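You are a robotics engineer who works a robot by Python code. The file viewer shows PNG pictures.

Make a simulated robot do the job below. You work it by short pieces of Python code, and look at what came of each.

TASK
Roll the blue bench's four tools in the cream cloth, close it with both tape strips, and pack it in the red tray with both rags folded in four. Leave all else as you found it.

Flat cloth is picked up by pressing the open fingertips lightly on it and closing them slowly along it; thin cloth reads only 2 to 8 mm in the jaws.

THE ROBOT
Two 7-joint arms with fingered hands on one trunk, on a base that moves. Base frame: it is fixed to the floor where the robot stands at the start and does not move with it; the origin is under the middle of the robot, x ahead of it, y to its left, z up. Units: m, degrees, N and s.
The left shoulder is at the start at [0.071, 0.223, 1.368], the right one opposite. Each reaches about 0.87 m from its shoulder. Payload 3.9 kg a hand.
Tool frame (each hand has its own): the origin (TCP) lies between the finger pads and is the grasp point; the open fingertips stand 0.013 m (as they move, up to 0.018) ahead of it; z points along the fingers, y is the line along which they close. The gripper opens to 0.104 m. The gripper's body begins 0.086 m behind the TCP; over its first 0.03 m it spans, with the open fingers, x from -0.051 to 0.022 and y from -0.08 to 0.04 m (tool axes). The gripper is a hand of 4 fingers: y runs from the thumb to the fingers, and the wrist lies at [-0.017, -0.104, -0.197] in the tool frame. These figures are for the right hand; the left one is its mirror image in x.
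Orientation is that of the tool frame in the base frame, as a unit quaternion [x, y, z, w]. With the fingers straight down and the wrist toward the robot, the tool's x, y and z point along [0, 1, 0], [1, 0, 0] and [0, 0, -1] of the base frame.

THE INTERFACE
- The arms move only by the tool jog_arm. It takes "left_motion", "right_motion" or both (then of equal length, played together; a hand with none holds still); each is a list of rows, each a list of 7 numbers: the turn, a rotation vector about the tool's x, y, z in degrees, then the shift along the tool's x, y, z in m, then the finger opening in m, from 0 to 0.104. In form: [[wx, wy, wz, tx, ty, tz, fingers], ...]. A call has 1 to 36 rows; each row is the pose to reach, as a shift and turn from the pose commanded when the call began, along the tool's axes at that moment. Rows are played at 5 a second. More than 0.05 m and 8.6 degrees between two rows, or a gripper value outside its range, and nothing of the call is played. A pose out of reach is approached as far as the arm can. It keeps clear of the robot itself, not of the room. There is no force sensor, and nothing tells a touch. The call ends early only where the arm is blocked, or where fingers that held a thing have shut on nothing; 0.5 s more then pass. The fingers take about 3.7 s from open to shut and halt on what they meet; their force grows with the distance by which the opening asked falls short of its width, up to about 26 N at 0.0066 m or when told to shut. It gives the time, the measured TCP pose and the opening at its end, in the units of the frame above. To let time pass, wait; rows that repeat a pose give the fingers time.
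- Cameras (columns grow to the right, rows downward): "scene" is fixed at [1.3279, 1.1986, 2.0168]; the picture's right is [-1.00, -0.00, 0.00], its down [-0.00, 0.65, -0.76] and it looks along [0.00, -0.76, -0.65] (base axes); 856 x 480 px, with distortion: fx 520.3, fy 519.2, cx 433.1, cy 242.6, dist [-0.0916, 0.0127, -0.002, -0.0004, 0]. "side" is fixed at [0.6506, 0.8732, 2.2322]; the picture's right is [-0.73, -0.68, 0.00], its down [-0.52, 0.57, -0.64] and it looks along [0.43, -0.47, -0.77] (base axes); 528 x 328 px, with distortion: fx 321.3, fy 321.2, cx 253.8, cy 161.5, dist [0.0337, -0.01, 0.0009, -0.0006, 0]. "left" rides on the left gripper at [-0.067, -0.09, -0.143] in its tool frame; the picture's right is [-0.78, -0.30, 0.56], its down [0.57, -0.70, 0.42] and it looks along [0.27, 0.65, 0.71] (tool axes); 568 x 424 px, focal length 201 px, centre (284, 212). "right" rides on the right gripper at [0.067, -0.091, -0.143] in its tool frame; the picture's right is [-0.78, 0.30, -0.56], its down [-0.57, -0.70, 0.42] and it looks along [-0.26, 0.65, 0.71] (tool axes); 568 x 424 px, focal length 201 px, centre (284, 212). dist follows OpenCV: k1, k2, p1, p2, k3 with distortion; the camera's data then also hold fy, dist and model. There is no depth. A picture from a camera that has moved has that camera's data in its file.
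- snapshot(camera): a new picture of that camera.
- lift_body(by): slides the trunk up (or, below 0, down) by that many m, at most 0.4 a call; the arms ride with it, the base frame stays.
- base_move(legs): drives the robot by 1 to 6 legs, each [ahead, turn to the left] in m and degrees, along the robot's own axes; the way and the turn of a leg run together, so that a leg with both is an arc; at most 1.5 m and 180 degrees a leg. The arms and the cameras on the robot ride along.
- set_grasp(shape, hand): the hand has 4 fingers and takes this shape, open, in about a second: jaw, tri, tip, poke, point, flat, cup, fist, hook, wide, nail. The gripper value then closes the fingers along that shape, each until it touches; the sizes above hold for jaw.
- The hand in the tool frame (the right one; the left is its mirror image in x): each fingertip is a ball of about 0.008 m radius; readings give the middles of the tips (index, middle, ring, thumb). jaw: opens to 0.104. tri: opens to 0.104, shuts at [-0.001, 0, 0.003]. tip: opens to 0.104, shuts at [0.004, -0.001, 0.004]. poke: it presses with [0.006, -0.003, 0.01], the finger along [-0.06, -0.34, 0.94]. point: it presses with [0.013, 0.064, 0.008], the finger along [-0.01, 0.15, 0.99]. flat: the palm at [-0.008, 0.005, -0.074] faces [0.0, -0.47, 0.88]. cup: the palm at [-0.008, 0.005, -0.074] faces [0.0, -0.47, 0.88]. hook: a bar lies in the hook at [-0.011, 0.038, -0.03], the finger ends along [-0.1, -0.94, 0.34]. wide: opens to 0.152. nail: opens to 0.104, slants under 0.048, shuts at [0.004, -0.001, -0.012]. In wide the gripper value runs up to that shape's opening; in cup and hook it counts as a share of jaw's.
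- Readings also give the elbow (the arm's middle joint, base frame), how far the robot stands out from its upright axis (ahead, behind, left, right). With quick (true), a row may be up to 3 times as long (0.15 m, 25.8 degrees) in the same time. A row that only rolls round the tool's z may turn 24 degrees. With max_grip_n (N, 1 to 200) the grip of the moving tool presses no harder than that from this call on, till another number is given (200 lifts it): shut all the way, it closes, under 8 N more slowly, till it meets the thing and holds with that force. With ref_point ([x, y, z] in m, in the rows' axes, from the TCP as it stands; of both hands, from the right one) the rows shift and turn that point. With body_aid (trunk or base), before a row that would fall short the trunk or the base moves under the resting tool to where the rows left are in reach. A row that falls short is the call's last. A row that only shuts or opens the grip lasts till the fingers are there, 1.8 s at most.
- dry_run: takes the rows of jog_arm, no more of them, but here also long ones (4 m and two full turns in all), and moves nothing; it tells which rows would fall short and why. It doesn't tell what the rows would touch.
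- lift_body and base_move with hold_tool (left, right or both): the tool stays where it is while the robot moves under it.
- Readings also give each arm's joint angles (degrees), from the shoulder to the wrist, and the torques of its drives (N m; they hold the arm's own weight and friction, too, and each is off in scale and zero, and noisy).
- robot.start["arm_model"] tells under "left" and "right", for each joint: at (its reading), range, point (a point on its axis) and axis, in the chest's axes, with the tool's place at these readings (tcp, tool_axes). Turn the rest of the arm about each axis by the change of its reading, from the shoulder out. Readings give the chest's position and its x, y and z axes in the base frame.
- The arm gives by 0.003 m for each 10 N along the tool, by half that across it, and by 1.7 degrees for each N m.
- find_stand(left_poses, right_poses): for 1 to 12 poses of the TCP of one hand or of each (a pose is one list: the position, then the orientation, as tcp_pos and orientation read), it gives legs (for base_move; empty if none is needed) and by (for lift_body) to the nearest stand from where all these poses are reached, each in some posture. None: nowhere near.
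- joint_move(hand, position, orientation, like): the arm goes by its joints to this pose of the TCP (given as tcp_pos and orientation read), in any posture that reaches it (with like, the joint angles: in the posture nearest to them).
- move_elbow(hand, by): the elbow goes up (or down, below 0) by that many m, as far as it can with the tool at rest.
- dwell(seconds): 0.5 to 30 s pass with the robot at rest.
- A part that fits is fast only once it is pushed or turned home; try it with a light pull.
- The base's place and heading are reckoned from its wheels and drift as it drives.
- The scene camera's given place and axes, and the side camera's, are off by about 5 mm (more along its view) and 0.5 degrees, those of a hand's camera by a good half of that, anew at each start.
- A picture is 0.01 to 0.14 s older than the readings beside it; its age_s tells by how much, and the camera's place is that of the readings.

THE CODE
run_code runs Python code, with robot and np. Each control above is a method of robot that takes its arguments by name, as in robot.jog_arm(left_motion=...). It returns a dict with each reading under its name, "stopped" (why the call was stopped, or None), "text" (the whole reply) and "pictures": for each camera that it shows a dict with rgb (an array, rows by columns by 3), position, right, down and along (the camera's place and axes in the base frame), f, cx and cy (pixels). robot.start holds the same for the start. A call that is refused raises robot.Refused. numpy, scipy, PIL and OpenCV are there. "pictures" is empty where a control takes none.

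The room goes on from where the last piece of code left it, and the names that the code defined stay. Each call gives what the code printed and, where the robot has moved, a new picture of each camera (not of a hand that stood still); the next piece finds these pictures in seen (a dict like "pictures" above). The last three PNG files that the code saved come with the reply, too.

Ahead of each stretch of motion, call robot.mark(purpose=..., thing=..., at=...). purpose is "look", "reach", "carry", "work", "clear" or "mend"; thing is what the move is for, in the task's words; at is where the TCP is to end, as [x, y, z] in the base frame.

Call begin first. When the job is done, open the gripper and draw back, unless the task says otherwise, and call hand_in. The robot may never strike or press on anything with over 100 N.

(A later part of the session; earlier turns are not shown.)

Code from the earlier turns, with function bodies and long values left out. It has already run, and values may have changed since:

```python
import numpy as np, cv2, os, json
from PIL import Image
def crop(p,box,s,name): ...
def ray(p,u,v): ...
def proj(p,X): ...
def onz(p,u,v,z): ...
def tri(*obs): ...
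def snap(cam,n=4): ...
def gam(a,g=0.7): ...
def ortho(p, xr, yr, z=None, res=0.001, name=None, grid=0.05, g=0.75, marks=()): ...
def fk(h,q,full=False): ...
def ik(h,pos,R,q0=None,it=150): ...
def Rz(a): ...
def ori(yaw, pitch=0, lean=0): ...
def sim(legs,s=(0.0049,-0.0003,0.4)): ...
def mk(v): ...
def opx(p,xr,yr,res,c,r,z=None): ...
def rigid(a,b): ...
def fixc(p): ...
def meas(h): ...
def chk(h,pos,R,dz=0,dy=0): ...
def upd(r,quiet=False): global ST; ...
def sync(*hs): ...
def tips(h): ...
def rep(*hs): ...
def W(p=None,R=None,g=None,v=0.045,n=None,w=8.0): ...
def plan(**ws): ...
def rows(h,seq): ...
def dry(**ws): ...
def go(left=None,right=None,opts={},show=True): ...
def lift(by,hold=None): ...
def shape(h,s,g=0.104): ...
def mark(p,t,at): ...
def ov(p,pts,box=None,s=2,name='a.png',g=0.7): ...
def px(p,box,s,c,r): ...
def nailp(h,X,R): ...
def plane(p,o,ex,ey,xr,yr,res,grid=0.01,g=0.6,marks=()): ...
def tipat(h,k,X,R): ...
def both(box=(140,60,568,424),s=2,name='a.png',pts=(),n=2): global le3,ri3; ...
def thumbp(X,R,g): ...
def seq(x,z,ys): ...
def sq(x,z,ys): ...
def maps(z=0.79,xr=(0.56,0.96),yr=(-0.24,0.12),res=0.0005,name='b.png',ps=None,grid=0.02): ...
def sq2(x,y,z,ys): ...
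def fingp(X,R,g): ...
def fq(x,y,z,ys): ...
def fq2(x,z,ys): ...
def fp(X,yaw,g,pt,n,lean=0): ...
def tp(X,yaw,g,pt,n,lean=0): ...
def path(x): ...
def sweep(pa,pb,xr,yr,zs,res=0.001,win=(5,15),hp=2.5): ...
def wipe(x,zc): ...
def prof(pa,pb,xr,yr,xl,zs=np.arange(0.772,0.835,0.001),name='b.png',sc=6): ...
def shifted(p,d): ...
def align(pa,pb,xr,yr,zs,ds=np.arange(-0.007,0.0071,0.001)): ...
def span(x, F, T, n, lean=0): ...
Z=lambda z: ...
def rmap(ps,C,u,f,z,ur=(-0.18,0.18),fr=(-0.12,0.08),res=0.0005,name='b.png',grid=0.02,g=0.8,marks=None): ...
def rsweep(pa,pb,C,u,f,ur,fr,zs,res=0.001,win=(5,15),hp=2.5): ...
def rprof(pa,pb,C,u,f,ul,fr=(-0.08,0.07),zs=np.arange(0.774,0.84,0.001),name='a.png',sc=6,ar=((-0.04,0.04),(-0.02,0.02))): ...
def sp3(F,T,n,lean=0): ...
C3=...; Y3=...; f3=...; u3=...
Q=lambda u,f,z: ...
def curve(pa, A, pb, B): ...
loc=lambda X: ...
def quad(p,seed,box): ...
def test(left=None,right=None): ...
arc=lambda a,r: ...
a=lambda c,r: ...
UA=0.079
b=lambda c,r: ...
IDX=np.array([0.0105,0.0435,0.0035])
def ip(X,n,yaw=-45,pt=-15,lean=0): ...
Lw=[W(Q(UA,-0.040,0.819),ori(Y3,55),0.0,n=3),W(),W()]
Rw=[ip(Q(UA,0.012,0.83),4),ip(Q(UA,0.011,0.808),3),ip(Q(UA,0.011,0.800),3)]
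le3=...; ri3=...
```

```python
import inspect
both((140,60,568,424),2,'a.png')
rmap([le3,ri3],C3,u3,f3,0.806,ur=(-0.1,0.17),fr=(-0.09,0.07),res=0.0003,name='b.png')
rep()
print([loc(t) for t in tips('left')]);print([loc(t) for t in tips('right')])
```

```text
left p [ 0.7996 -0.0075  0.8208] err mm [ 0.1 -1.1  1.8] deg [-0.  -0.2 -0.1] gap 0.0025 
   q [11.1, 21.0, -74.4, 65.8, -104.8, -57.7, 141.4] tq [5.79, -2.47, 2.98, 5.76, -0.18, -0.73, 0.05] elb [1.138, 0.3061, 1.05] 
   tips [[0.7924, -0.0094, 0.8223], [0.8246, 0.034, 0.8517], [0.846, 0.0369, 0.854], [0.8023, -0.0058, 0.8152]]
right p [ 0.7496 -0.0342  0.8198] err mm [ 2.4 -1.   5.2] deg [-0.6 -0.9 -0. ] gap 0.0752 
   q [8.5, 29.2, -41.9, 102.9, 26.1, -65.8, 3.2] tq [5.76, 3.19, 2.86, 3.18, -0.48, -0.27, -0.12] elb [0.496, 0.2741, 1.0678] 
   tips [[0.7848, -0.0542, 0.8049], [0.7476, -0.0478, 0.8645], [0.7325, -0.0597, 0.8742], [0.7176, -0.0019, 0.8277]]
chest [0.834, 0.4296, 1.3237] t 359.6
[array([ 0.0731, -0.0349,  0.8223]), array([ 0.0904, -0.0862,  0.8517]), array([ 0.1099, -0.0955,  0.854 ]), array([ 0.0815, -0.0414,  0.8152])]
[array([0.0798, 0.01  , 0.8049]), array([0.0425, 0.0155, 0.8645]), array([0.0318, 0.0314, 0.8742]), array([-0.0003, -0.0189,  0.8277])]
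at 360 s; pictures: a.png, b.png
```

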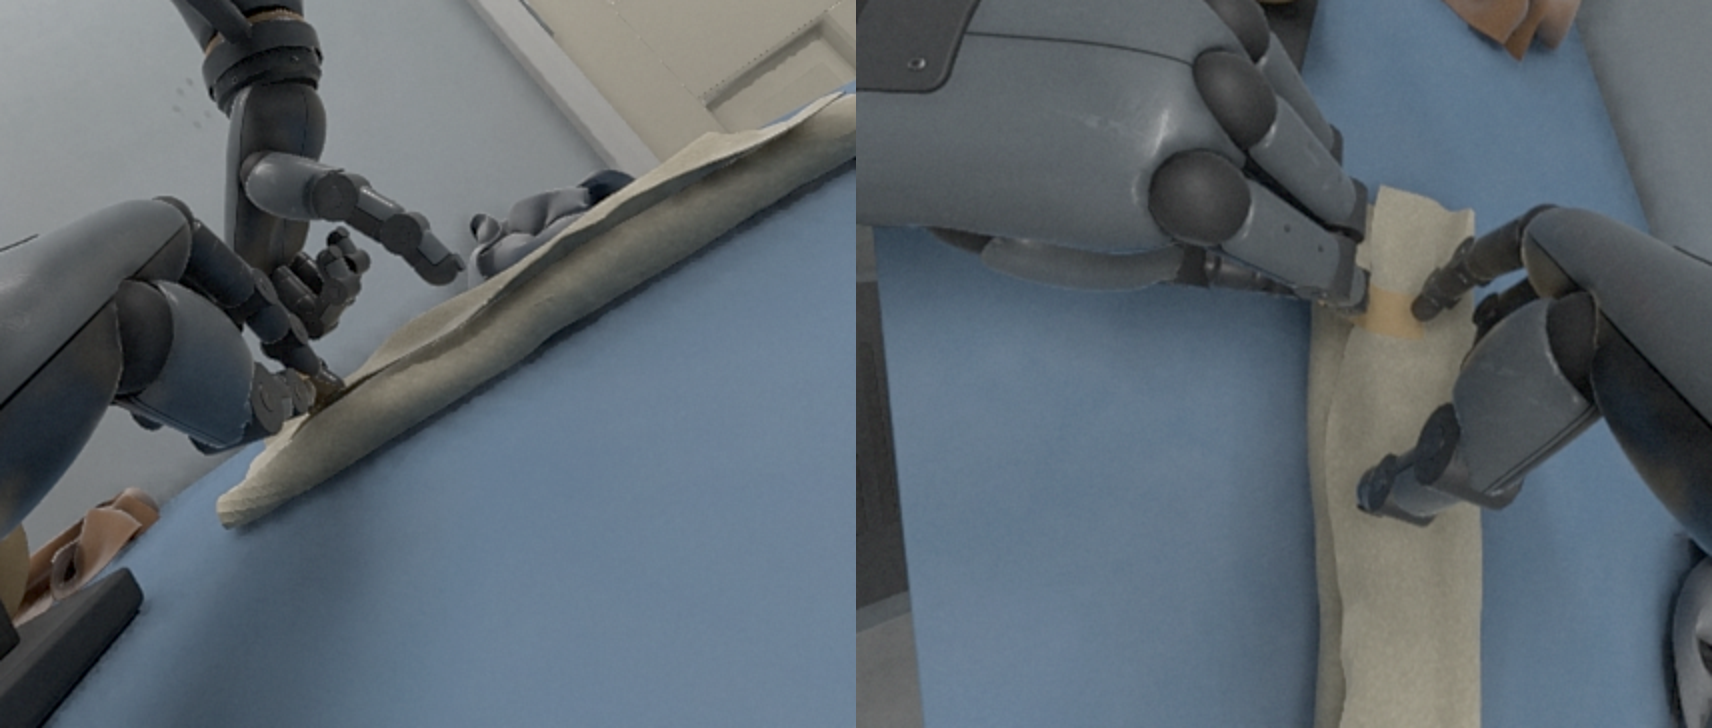

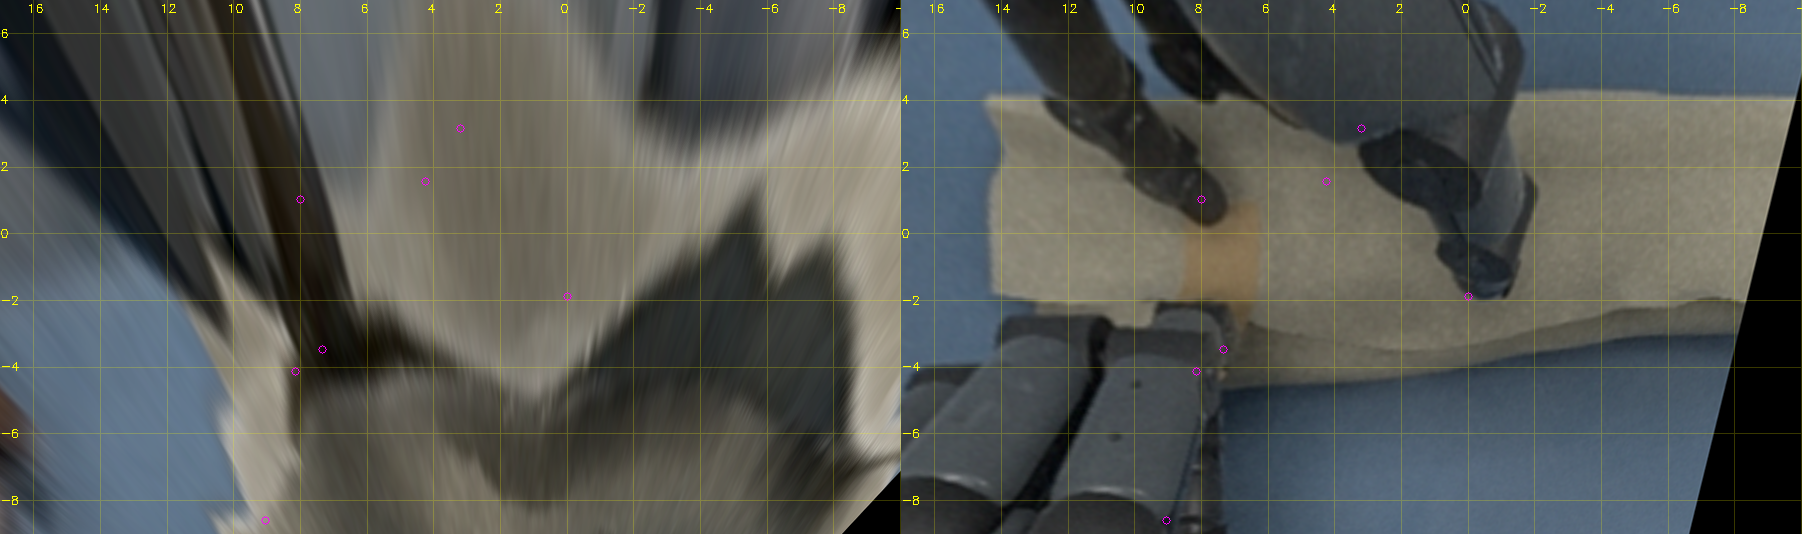

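```python
le3=snap('left',4);ri3=snap('right',4)
a=ov(le3,[],(250,200,360,300),8,None);b=ov(ri3,[],(200,160,320,260),8,None)
Image.fromarray(np.hstack([a,b])).save('a.png')
rmap([ri3],C3,u3,f3,0.799,ur=(-0.02,0.16),fr=(-0.07,0.06),res=0.00016,name='b.png',grid=0.01)
print(loc(np.array(ri3['position'])),loc(np.array(le3['position'])))
```

```text
[ 0.0216 -0.0806  0.9813] [ 0.0126 -0.2084  0.8296]
at 360 s; pictures: a.png, b.png
```

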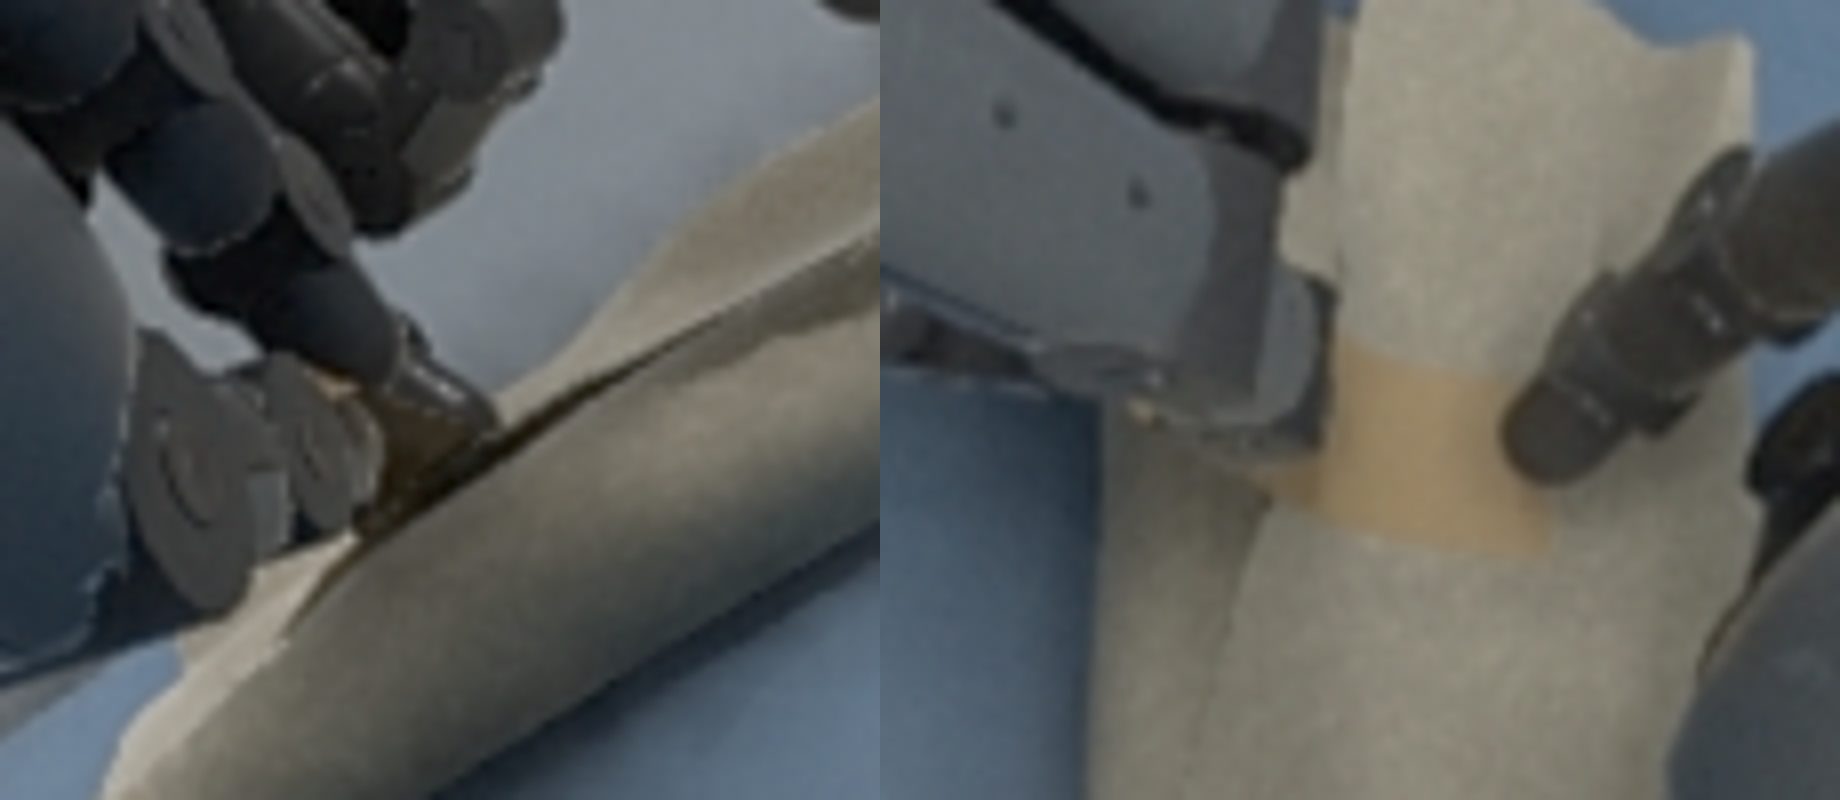

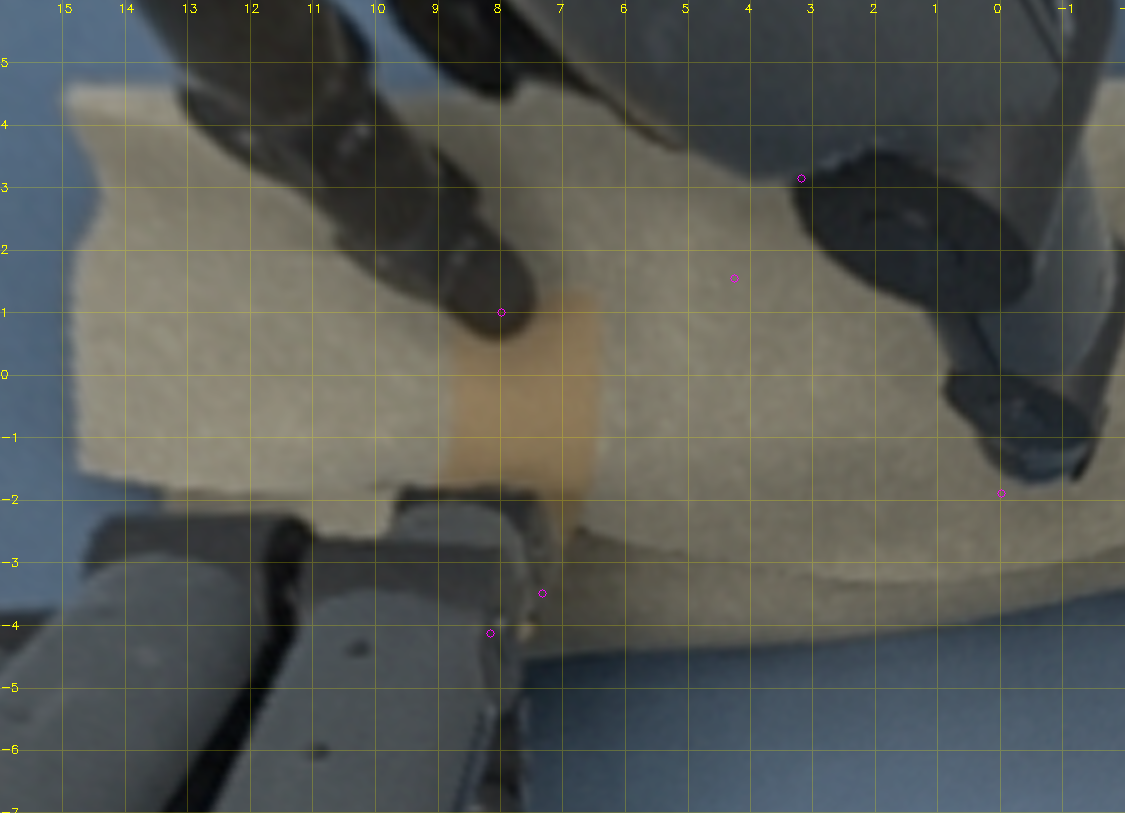

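```python
UA=0.076
mark('work','tape strip: press it onto the flap',Q(UA,-0.012,0.803))
go(right=[ip(Q(0.080,0.010,0.815),1),ip(Q(UA,0.0,0.816),1),ip(Q(UA,0.0,0.806),1),ip(Q(UA,0.0,0.801),2),ip(Q(UA,0.0,0.801),2)])
print(loc(tips('right')[0]))
go(right=[ip(Q(UA,0.0,0.815),1),ip(Q(UA,-0.012,0.817),1),ip(Q(UA,-0.012,0.807),1),ip(Q(UA,-0.012,0.802),2),ip(Q(UA,-0.012,0.802),2)])
print(loc(tips('right')[0]))
le3=snap('left',3);ri3=snap('right',3)
a=ov(le3,[],(250,200,360,300),8,None);b=ov(ri3,[],(200,160,320,260),8,None)
Image.fromarray(np.hstack([a,b])).save('a.png')
rmap([ri3],C3,u3,f3,0.799,ur=(-0.02,0.16),fr=(-0.07,0.06),res=0.00016,name='b.png',grid=0.01)
```

```text
right joints allow a turn about the tool's z of: [100.0, -190.0]
right p [ 0.7483 -0.0208  0.8176] err mm [0.5 1.  2. ] deg [-0.1 -0.4 -0.2] gap 0.0785 
   q [6.8, 29.7, -42.5, 104.7, 24.8, -66.4, 4.2] tq [7.58, 2.41, 3.77, 6.0, -0.64, 0.2, -0.04] elb [0.493, 0.2829, 1.067] 
   tips [[0.785, -0.0423, 0.8017], [0.7466, -0.0349, 0.8622], [0.7316, -0.0467, 0.8719], [0.7165, 0.0115, 0.8261]]
chest [0.8339, 0.4289, 1.3236] t 361.5
[ 0.0763 -0.0014  0.8017]
right joints allow a turn about the tool's z of: [100.0, -190.0]
right p [ 0.7518 -0.0103  0.8181] err mm [0.3 0.1 1.5] deg [ 0.1 -0.2 -0.1] gap 0.0781 
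   q [5.6, 29.8, -43.1, 106.4, 23.5, -67.0, 5.2] tq [8.08, 1.95, 4.09, 7.22, -0.76, 0.38, -0.03] elb [0.492, 0.2899, 1.066] 
   tips [[0.7885, -0.0316, 0.802], [0.7503, -0.0245, 0.8626], [0.7353, -0.0364, 0.8724], [0.7199, 0.0219, 0.8268]]
chest [0.8339, 0.4285, 1.3236] t 363.3
[ 0.0764 -0.0126  0.802 ]
at 363 s; pictures: scene, right, side, a.png, b.png
```

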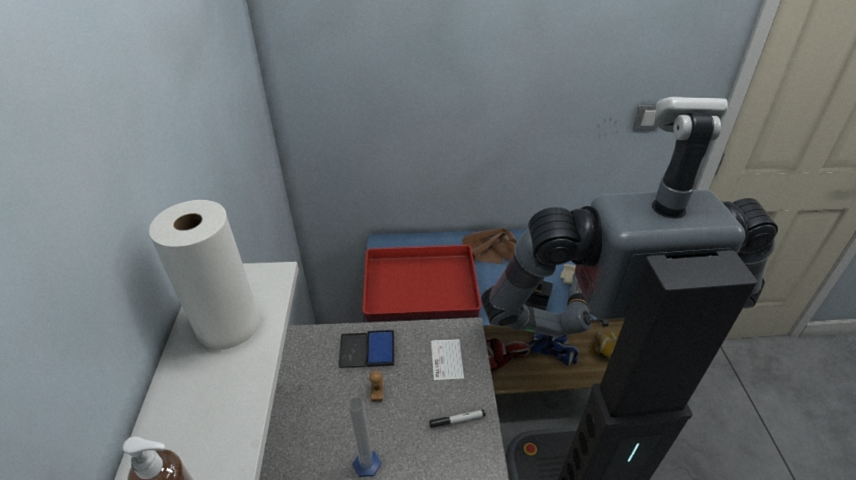

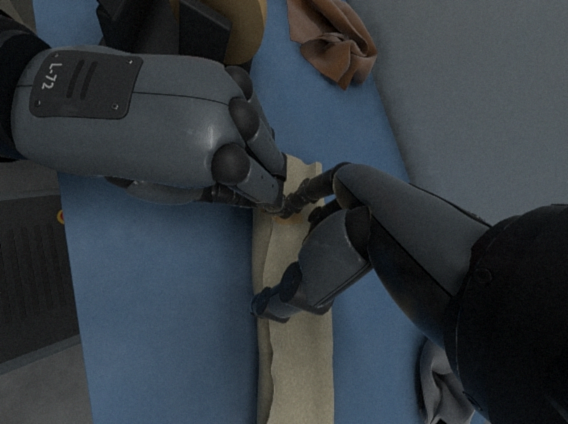

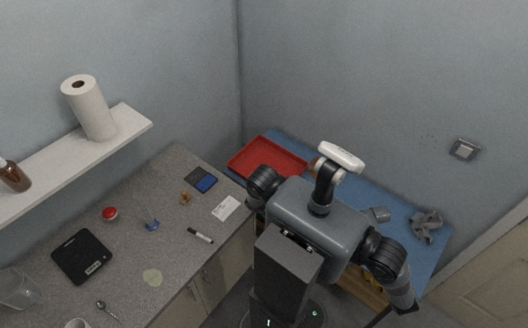

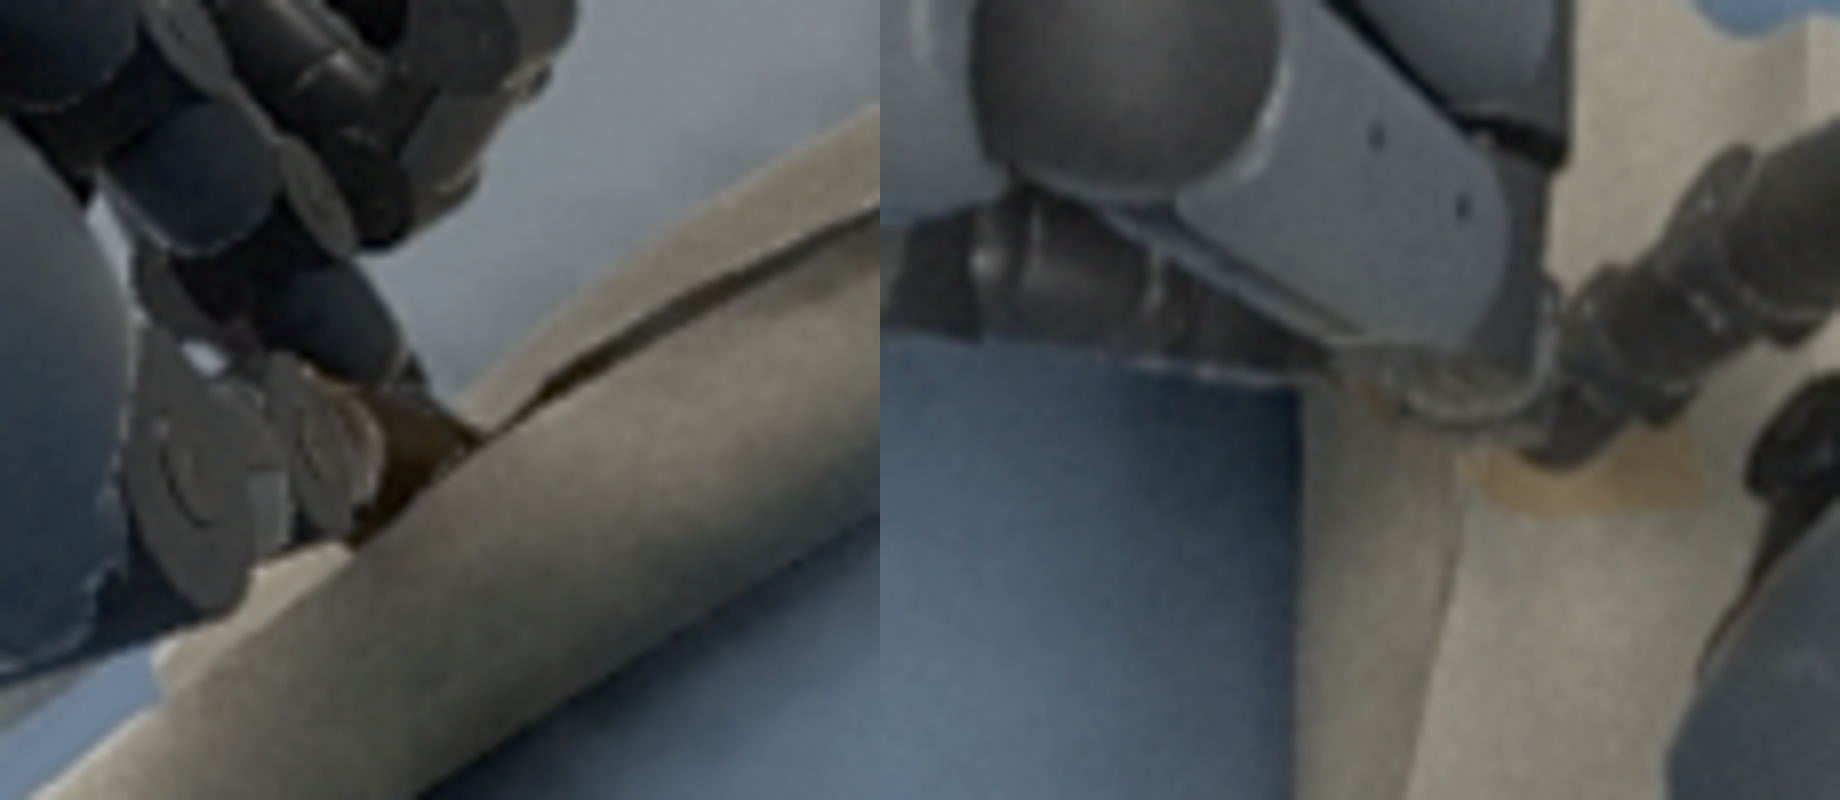

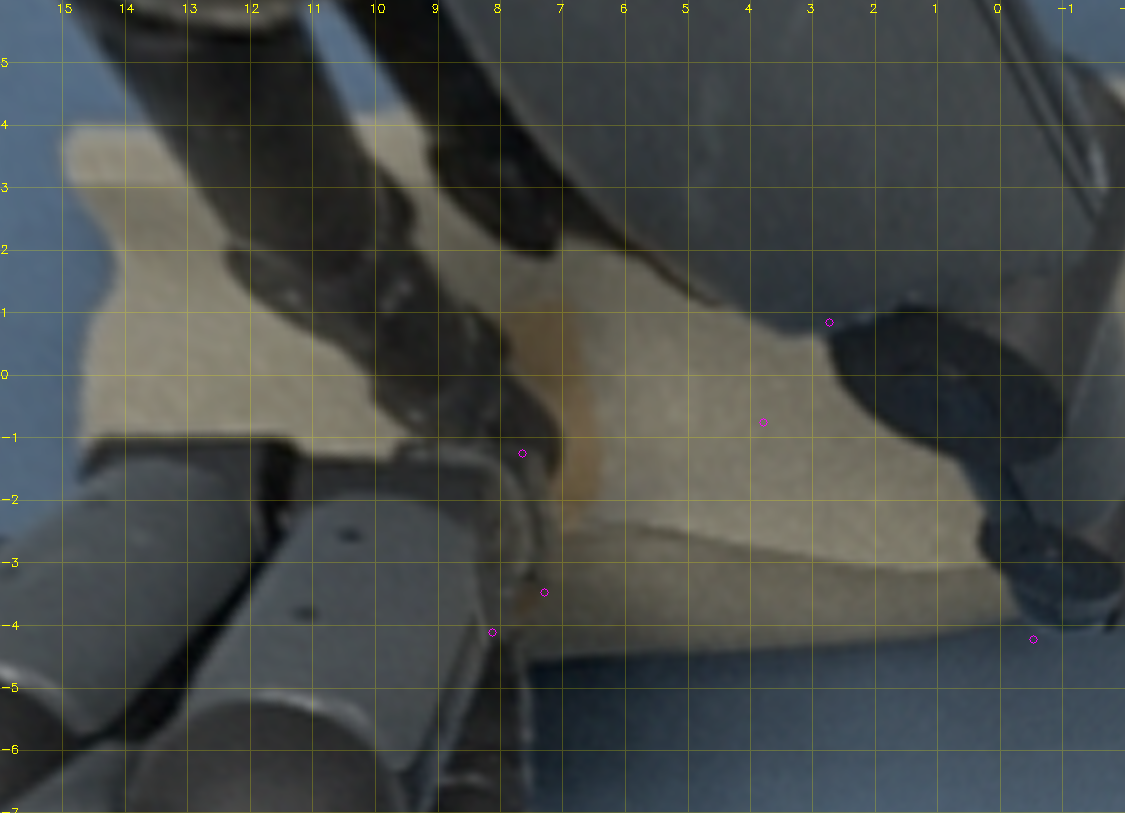

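```python
go(right=[ip(Q(UA,-0.012,0.799),1),ip(Q(UA,-0.012,0.799),1)])
RL=ori(-108,55)
mark('clear','tape strip',Q(0.079,-0.085,0.835))
wl=[W(Q(0.079,-0.041,0.821),RL,0.018,n=2),W(Q(0.079,-0.044,0.822),RL,0.022,n=2),W(Q(0.079,-0.06,0.823),RL,0.022,n=3),W(Q(0.079,-0.085,0.835),ori(-108,50),0.022,n=3)]
if test(left=wl): go(left=wl)
le3=snap('left',3);ri3=snap('right',3)
a=ov(le3,[],(230,160,380,280),6,None);b=ov(ri3,[],(200,150,350,270),6,None)
Image.fromarray(np.hstack([a,b])).save('a.png')
rmap([ri3],C3,u3,f3,0.799,ur=(-0.02,0.16),fr=(-0.07,0.06),res=0.00016,name='b.png',grid=0.01)
```

```text
right joints allow a turn about the tool's z of: [100.0, -190.0]
right p [ 0.7527 -0.0107  0.8157] err mm [ 1.2 -0.3  2.1] deg [-0.  -0.4  0. ] gap 0.0742 
   q [5.5, 29.7, -43.2, 105.9, 23.5, -66.3, 5.0] tq [7.59, 2.3, 3.81, 5.96, -0.89, 0.31, -0.06] elb [0.493, 0.29, 1.0659] 
   tips [[0.7888, -0.0311, 0.8013], [0.7511, -0.0248, 0.8603], [0.7361, -0.0367, 0.87], [0.7207, 0.0215, 0.8242]]
chest [0.8339, 0.4285, 1.3236] t 363.9
ok
left joints allow a turn about the tool's z of: [190.0, -100.0]
left p [0.8133 0.0361 0.8367] err mm [-0.1 -0.3  1.7] deg [-0.   0.2 -0.1] gap 0.0216 
   q [4.9, 28.3, -74.3, 80.2, -100.5, -54.7, 132.4] tq [4.78, -1.94, 2.66, 6.28, -0.43, -0.74, 0.11] elb [1.173, 0.3409, 1.0569] 
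   tips [[0.8013, 0.0254, 0.8477], [0.835, 0.0672, 0.8638], [0.8569, 0.0697, 0.8656], [0.8167, 0.0457, 0.8194]]
chest [0.834, 0.4285, 1.3236] t 366.3
at 366 s; pictures: scene, right, left, side, a.png, b.png
```

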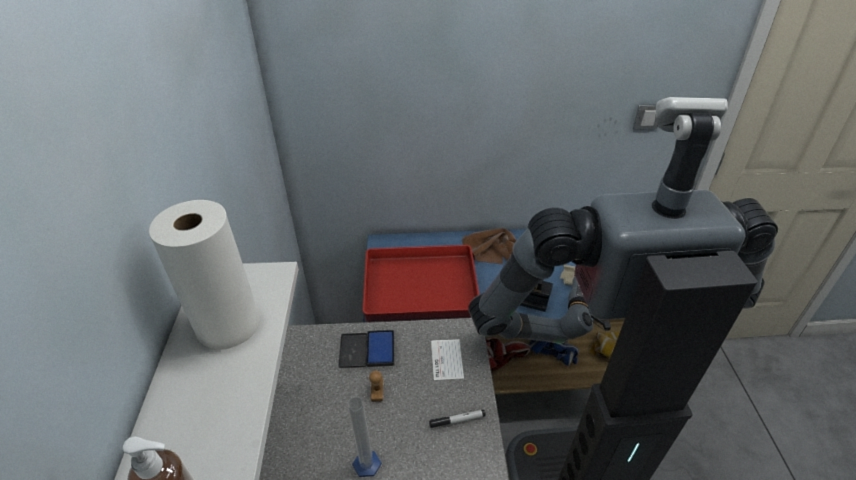

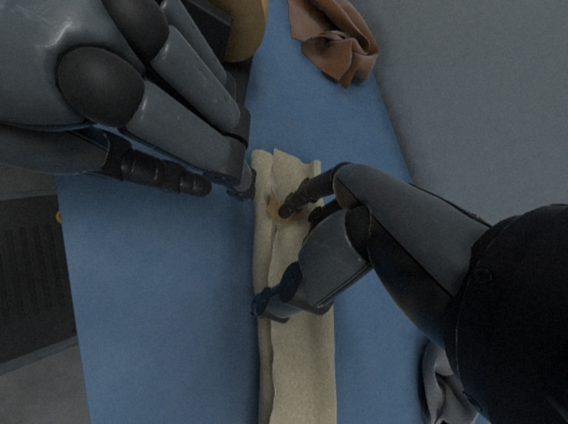

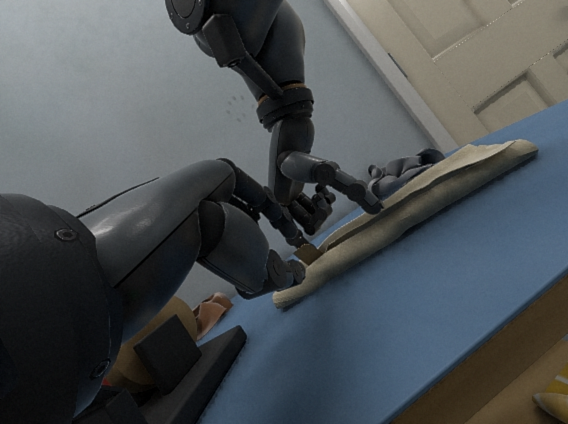

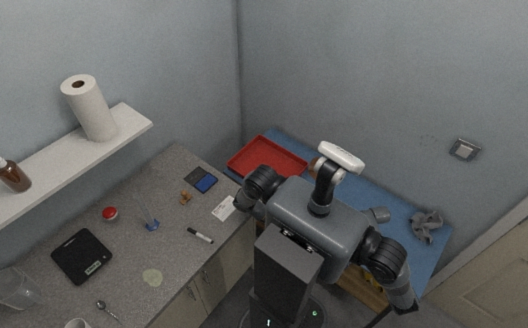

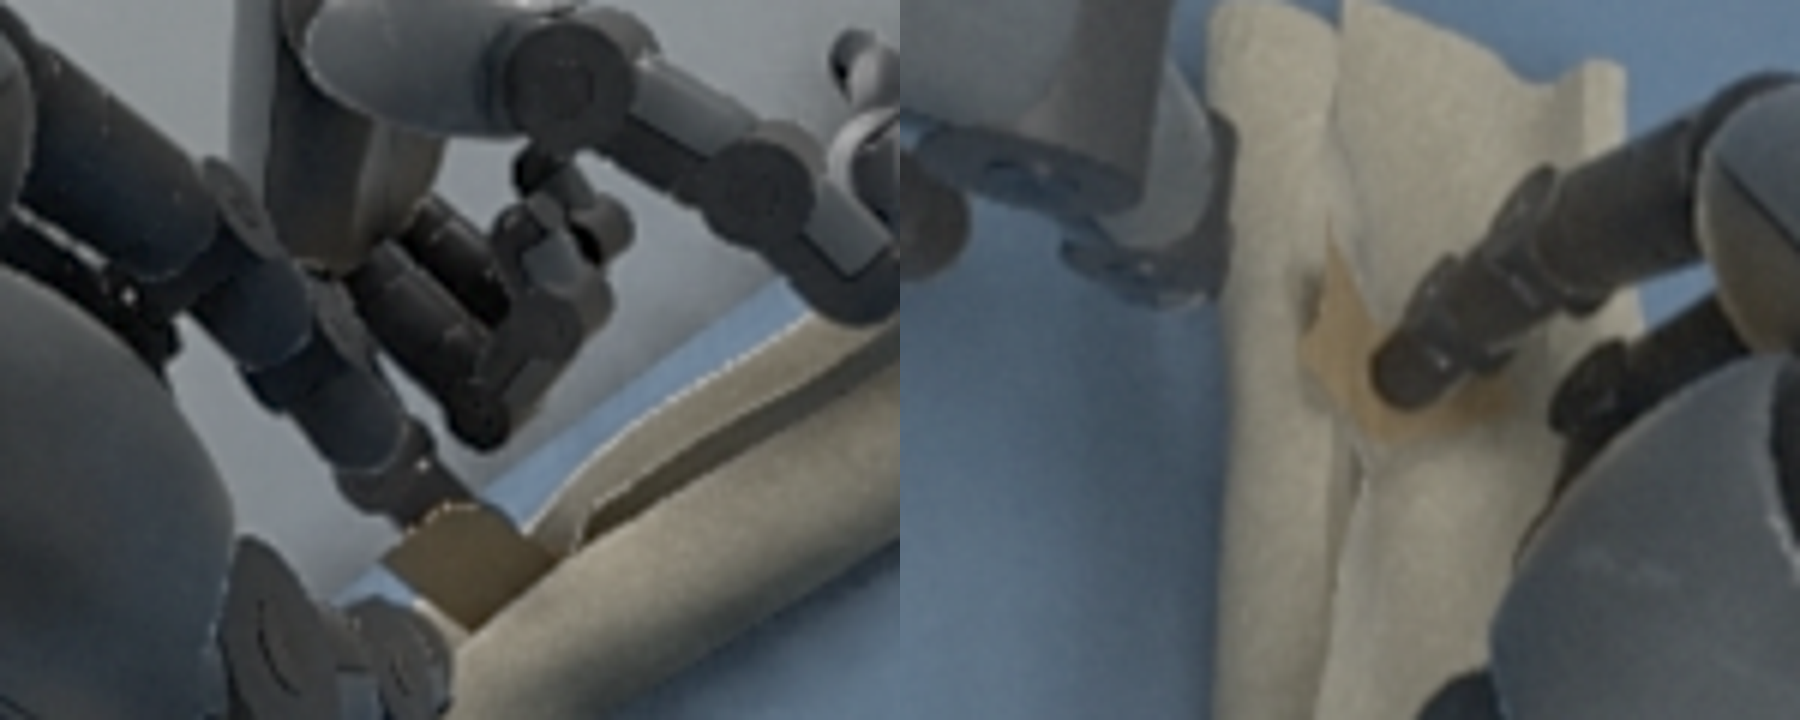

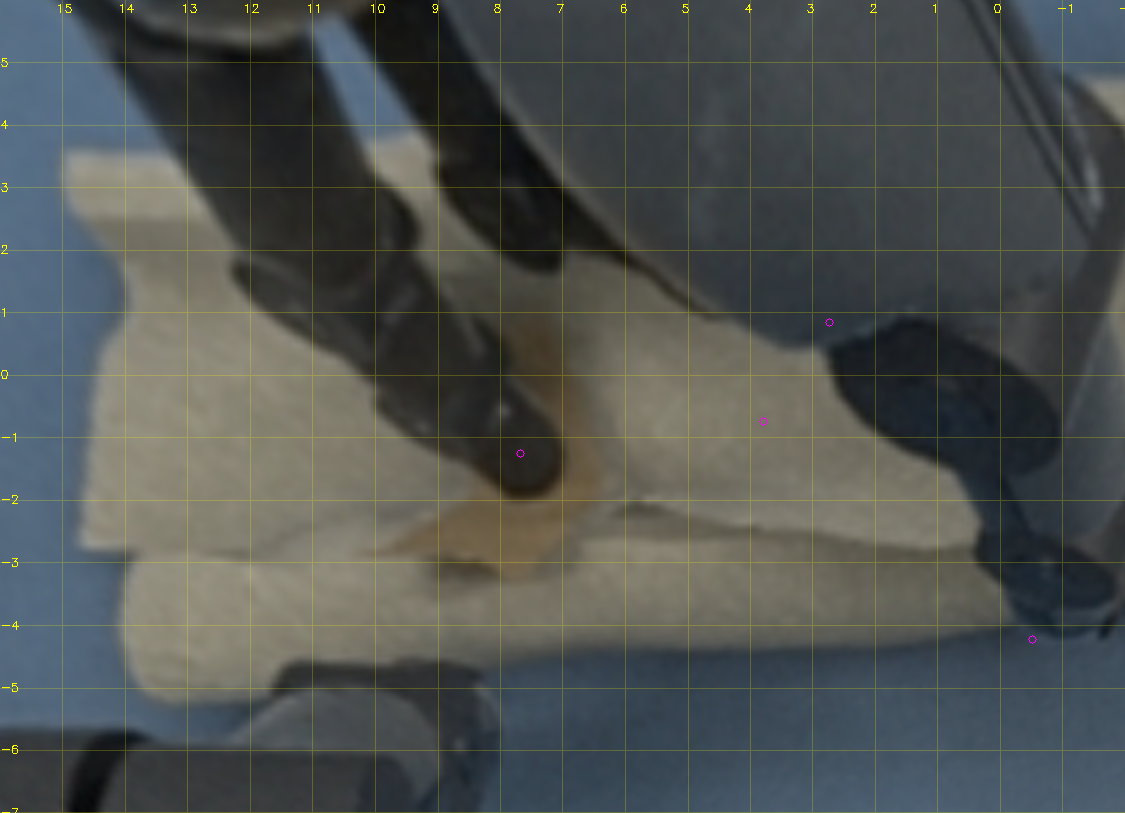

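```python
mark('work','tape strip: press its near end onto the roll',Q(UA,-0.033,0.803))
go(right=[ip(Q(UA,-0.012,0.812),1),ip(Q(UA,-0.016,0.828),1),ip(Q(UA,-0.026,0.836),1)])
le3=snap('left',3);ri3=snap('right',3)
a=ov(le3,[],(230,160,380,280),6,None);b=ov(ri3,[],(200,150,350,270),6,None)
Image.fromarray(np.hstack([a,b])).save('a.png')
rmap([ri3],C3,u3,f3,0.803,ur=(-0.02,0.16),fr=(-0.07,0.06),res=0.00016,name='b.png',grid=0.01)
```

```text
right joints allow a turn about the tool's z of: [100.0, -200.0]
right p [0.7561 0.0032 0.8514] err mm [0.3 0.3 0.8] deg [ 0.1 -0.2 -0.2] gap 0.0774 
   q [4.3, 31.1, -42.5, 113.6, 22.9, -72.3, 7.3] tq [8.21, 1.41, 4.19, 7.7, -0.76, 0.39, 0.0] elb [0.486, 0.2961, 1.0681] 
   tips [[0.7928, -0.0196, 0.8354], [0.7546, -0.011, 0.8959], [0.7396, -0.0229, 0.9057], [0.7243, 0.0354, 0.8601]]
chest [0.8339, 0.4286, 1.3235] t 367.4
at 367 s; pictures: scene, right, side, a.png, b.png
```

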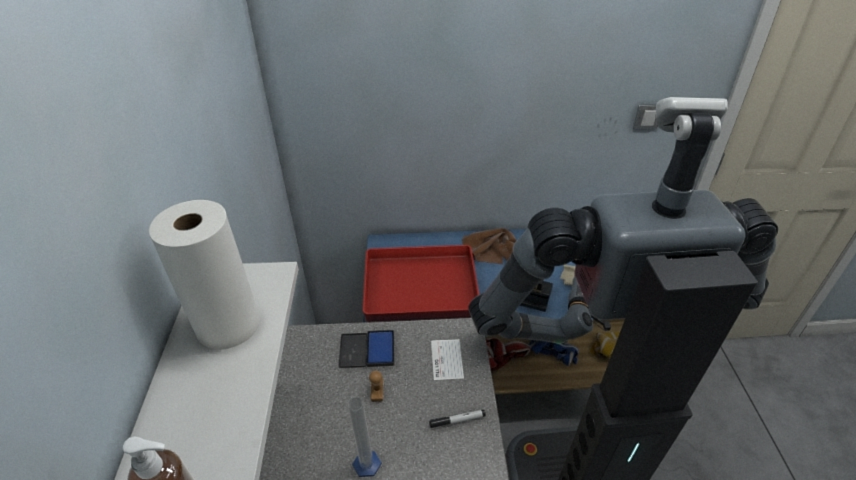

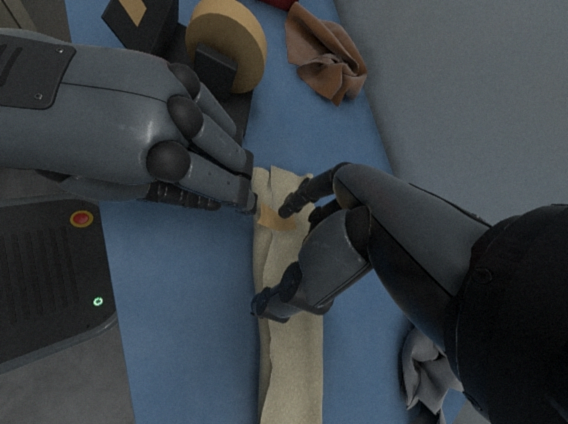

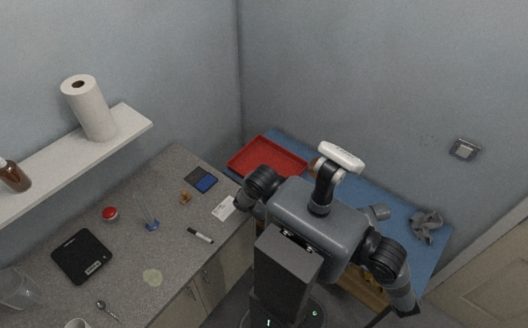

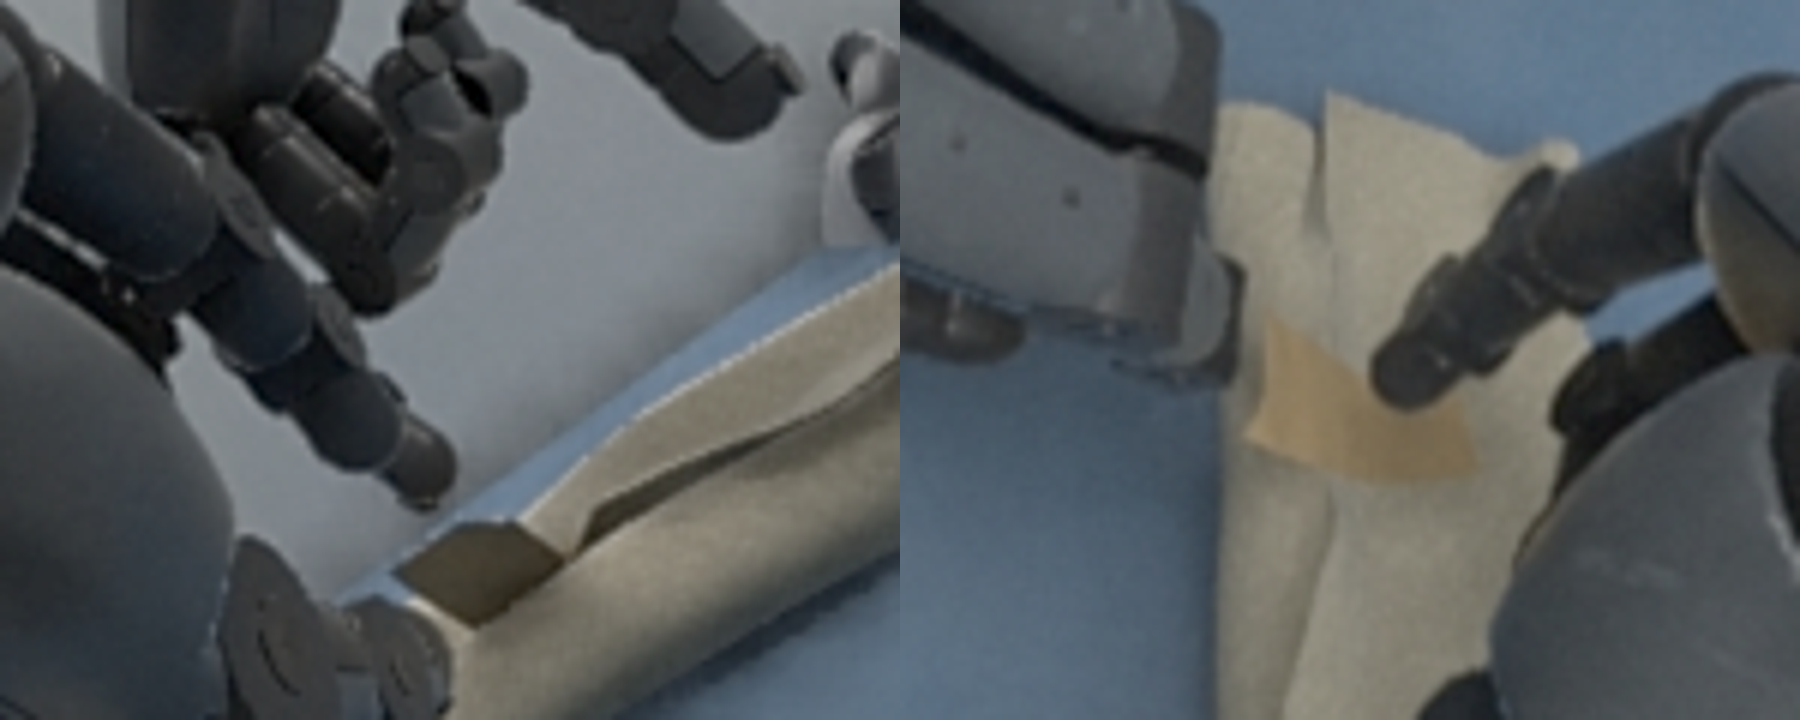

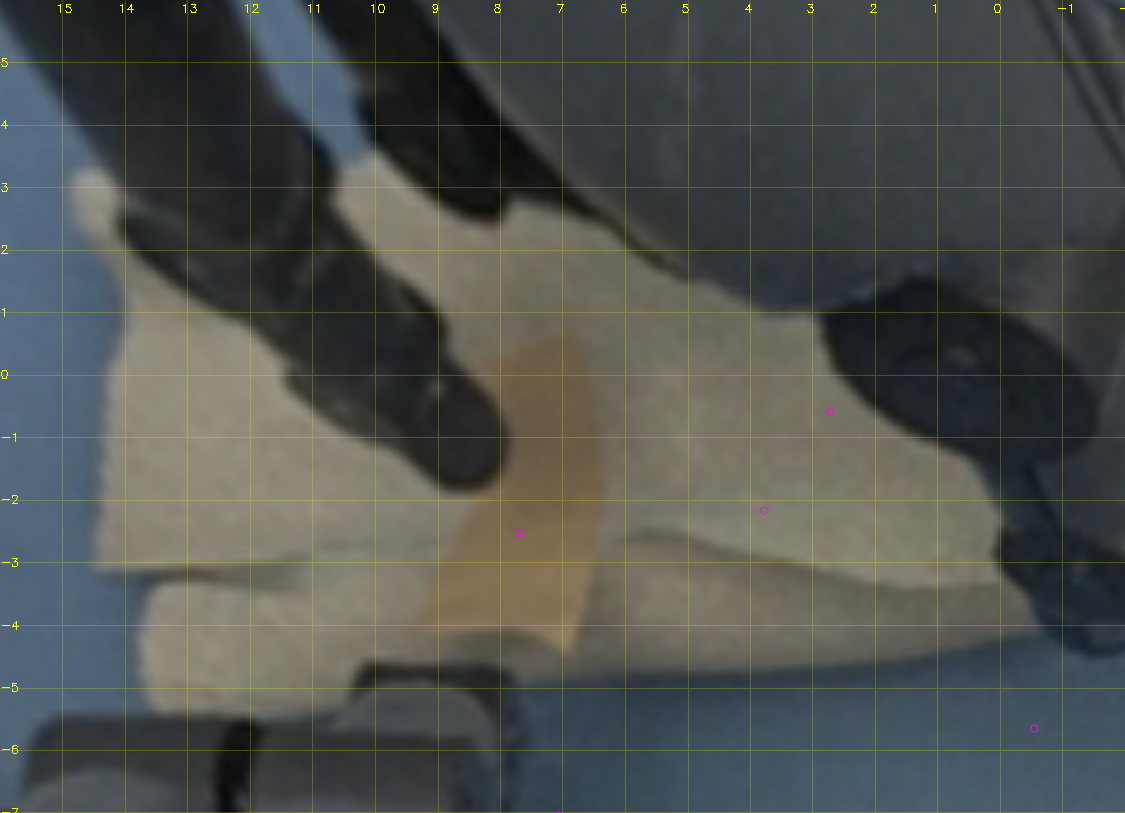

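```python
bl=(230,160,380,280);br=(200,150,350,270)
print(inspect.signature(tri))
try:
    for (a,b) in [((395,572),(368,320)),((465,520),(348,437))]:
        r=tri(px(le3,bl,6,*a),px(ri3,br,6,*b));print(r)
except Exception as e: print(e)
go(right=[ip(Q(UA,-0.033,0.824),2),ip(Q(UA,-0.033,0.81),2),ip(Q(UA,-0.033,0.802),2),ip(Q(UA,-0.033,0.802),1)])
print(loc(tips('right')[0]))
def look2(z=0.799,ur=(-0.02,0.16),fr=(-0.08,0.05),bl=(230,160,380,280),br=(200,150,350,270),s=6):
    global le3,ri3
    le3=snap('left',3);ri3=snap('right',3)
    Image.fromarray(np.hstack([ov(le3,[],bl,s,None),ov(ri3,[],br,s,None)])).save('a.png')
    rmap([ri3],C3,u3,f3,z,ur=ur,fr=fr,res=0.0002,name='b.png',grid=0.01)
look2()
```

```text
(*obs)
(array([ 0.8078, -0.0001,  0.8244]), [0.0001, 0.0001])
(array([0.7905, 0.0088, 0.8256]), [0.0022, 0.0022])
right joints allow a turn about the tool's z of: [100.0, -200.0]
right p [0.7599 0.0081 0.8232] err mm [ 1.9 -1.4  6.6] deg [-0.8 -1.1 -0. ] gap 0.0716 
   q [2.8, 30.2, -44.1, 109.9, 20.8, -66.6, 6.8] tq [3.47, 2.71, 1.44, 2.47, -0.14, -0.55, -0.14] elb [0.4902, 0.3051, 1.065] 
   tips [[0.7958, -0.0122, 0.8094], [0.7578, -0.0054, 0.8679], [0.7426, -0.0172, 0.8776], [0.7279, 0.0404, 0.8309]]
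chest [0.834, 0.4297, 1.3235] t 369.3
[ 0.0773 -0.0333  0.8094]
at 369 s; pictures: scene, right, side, a.png, b.png
```

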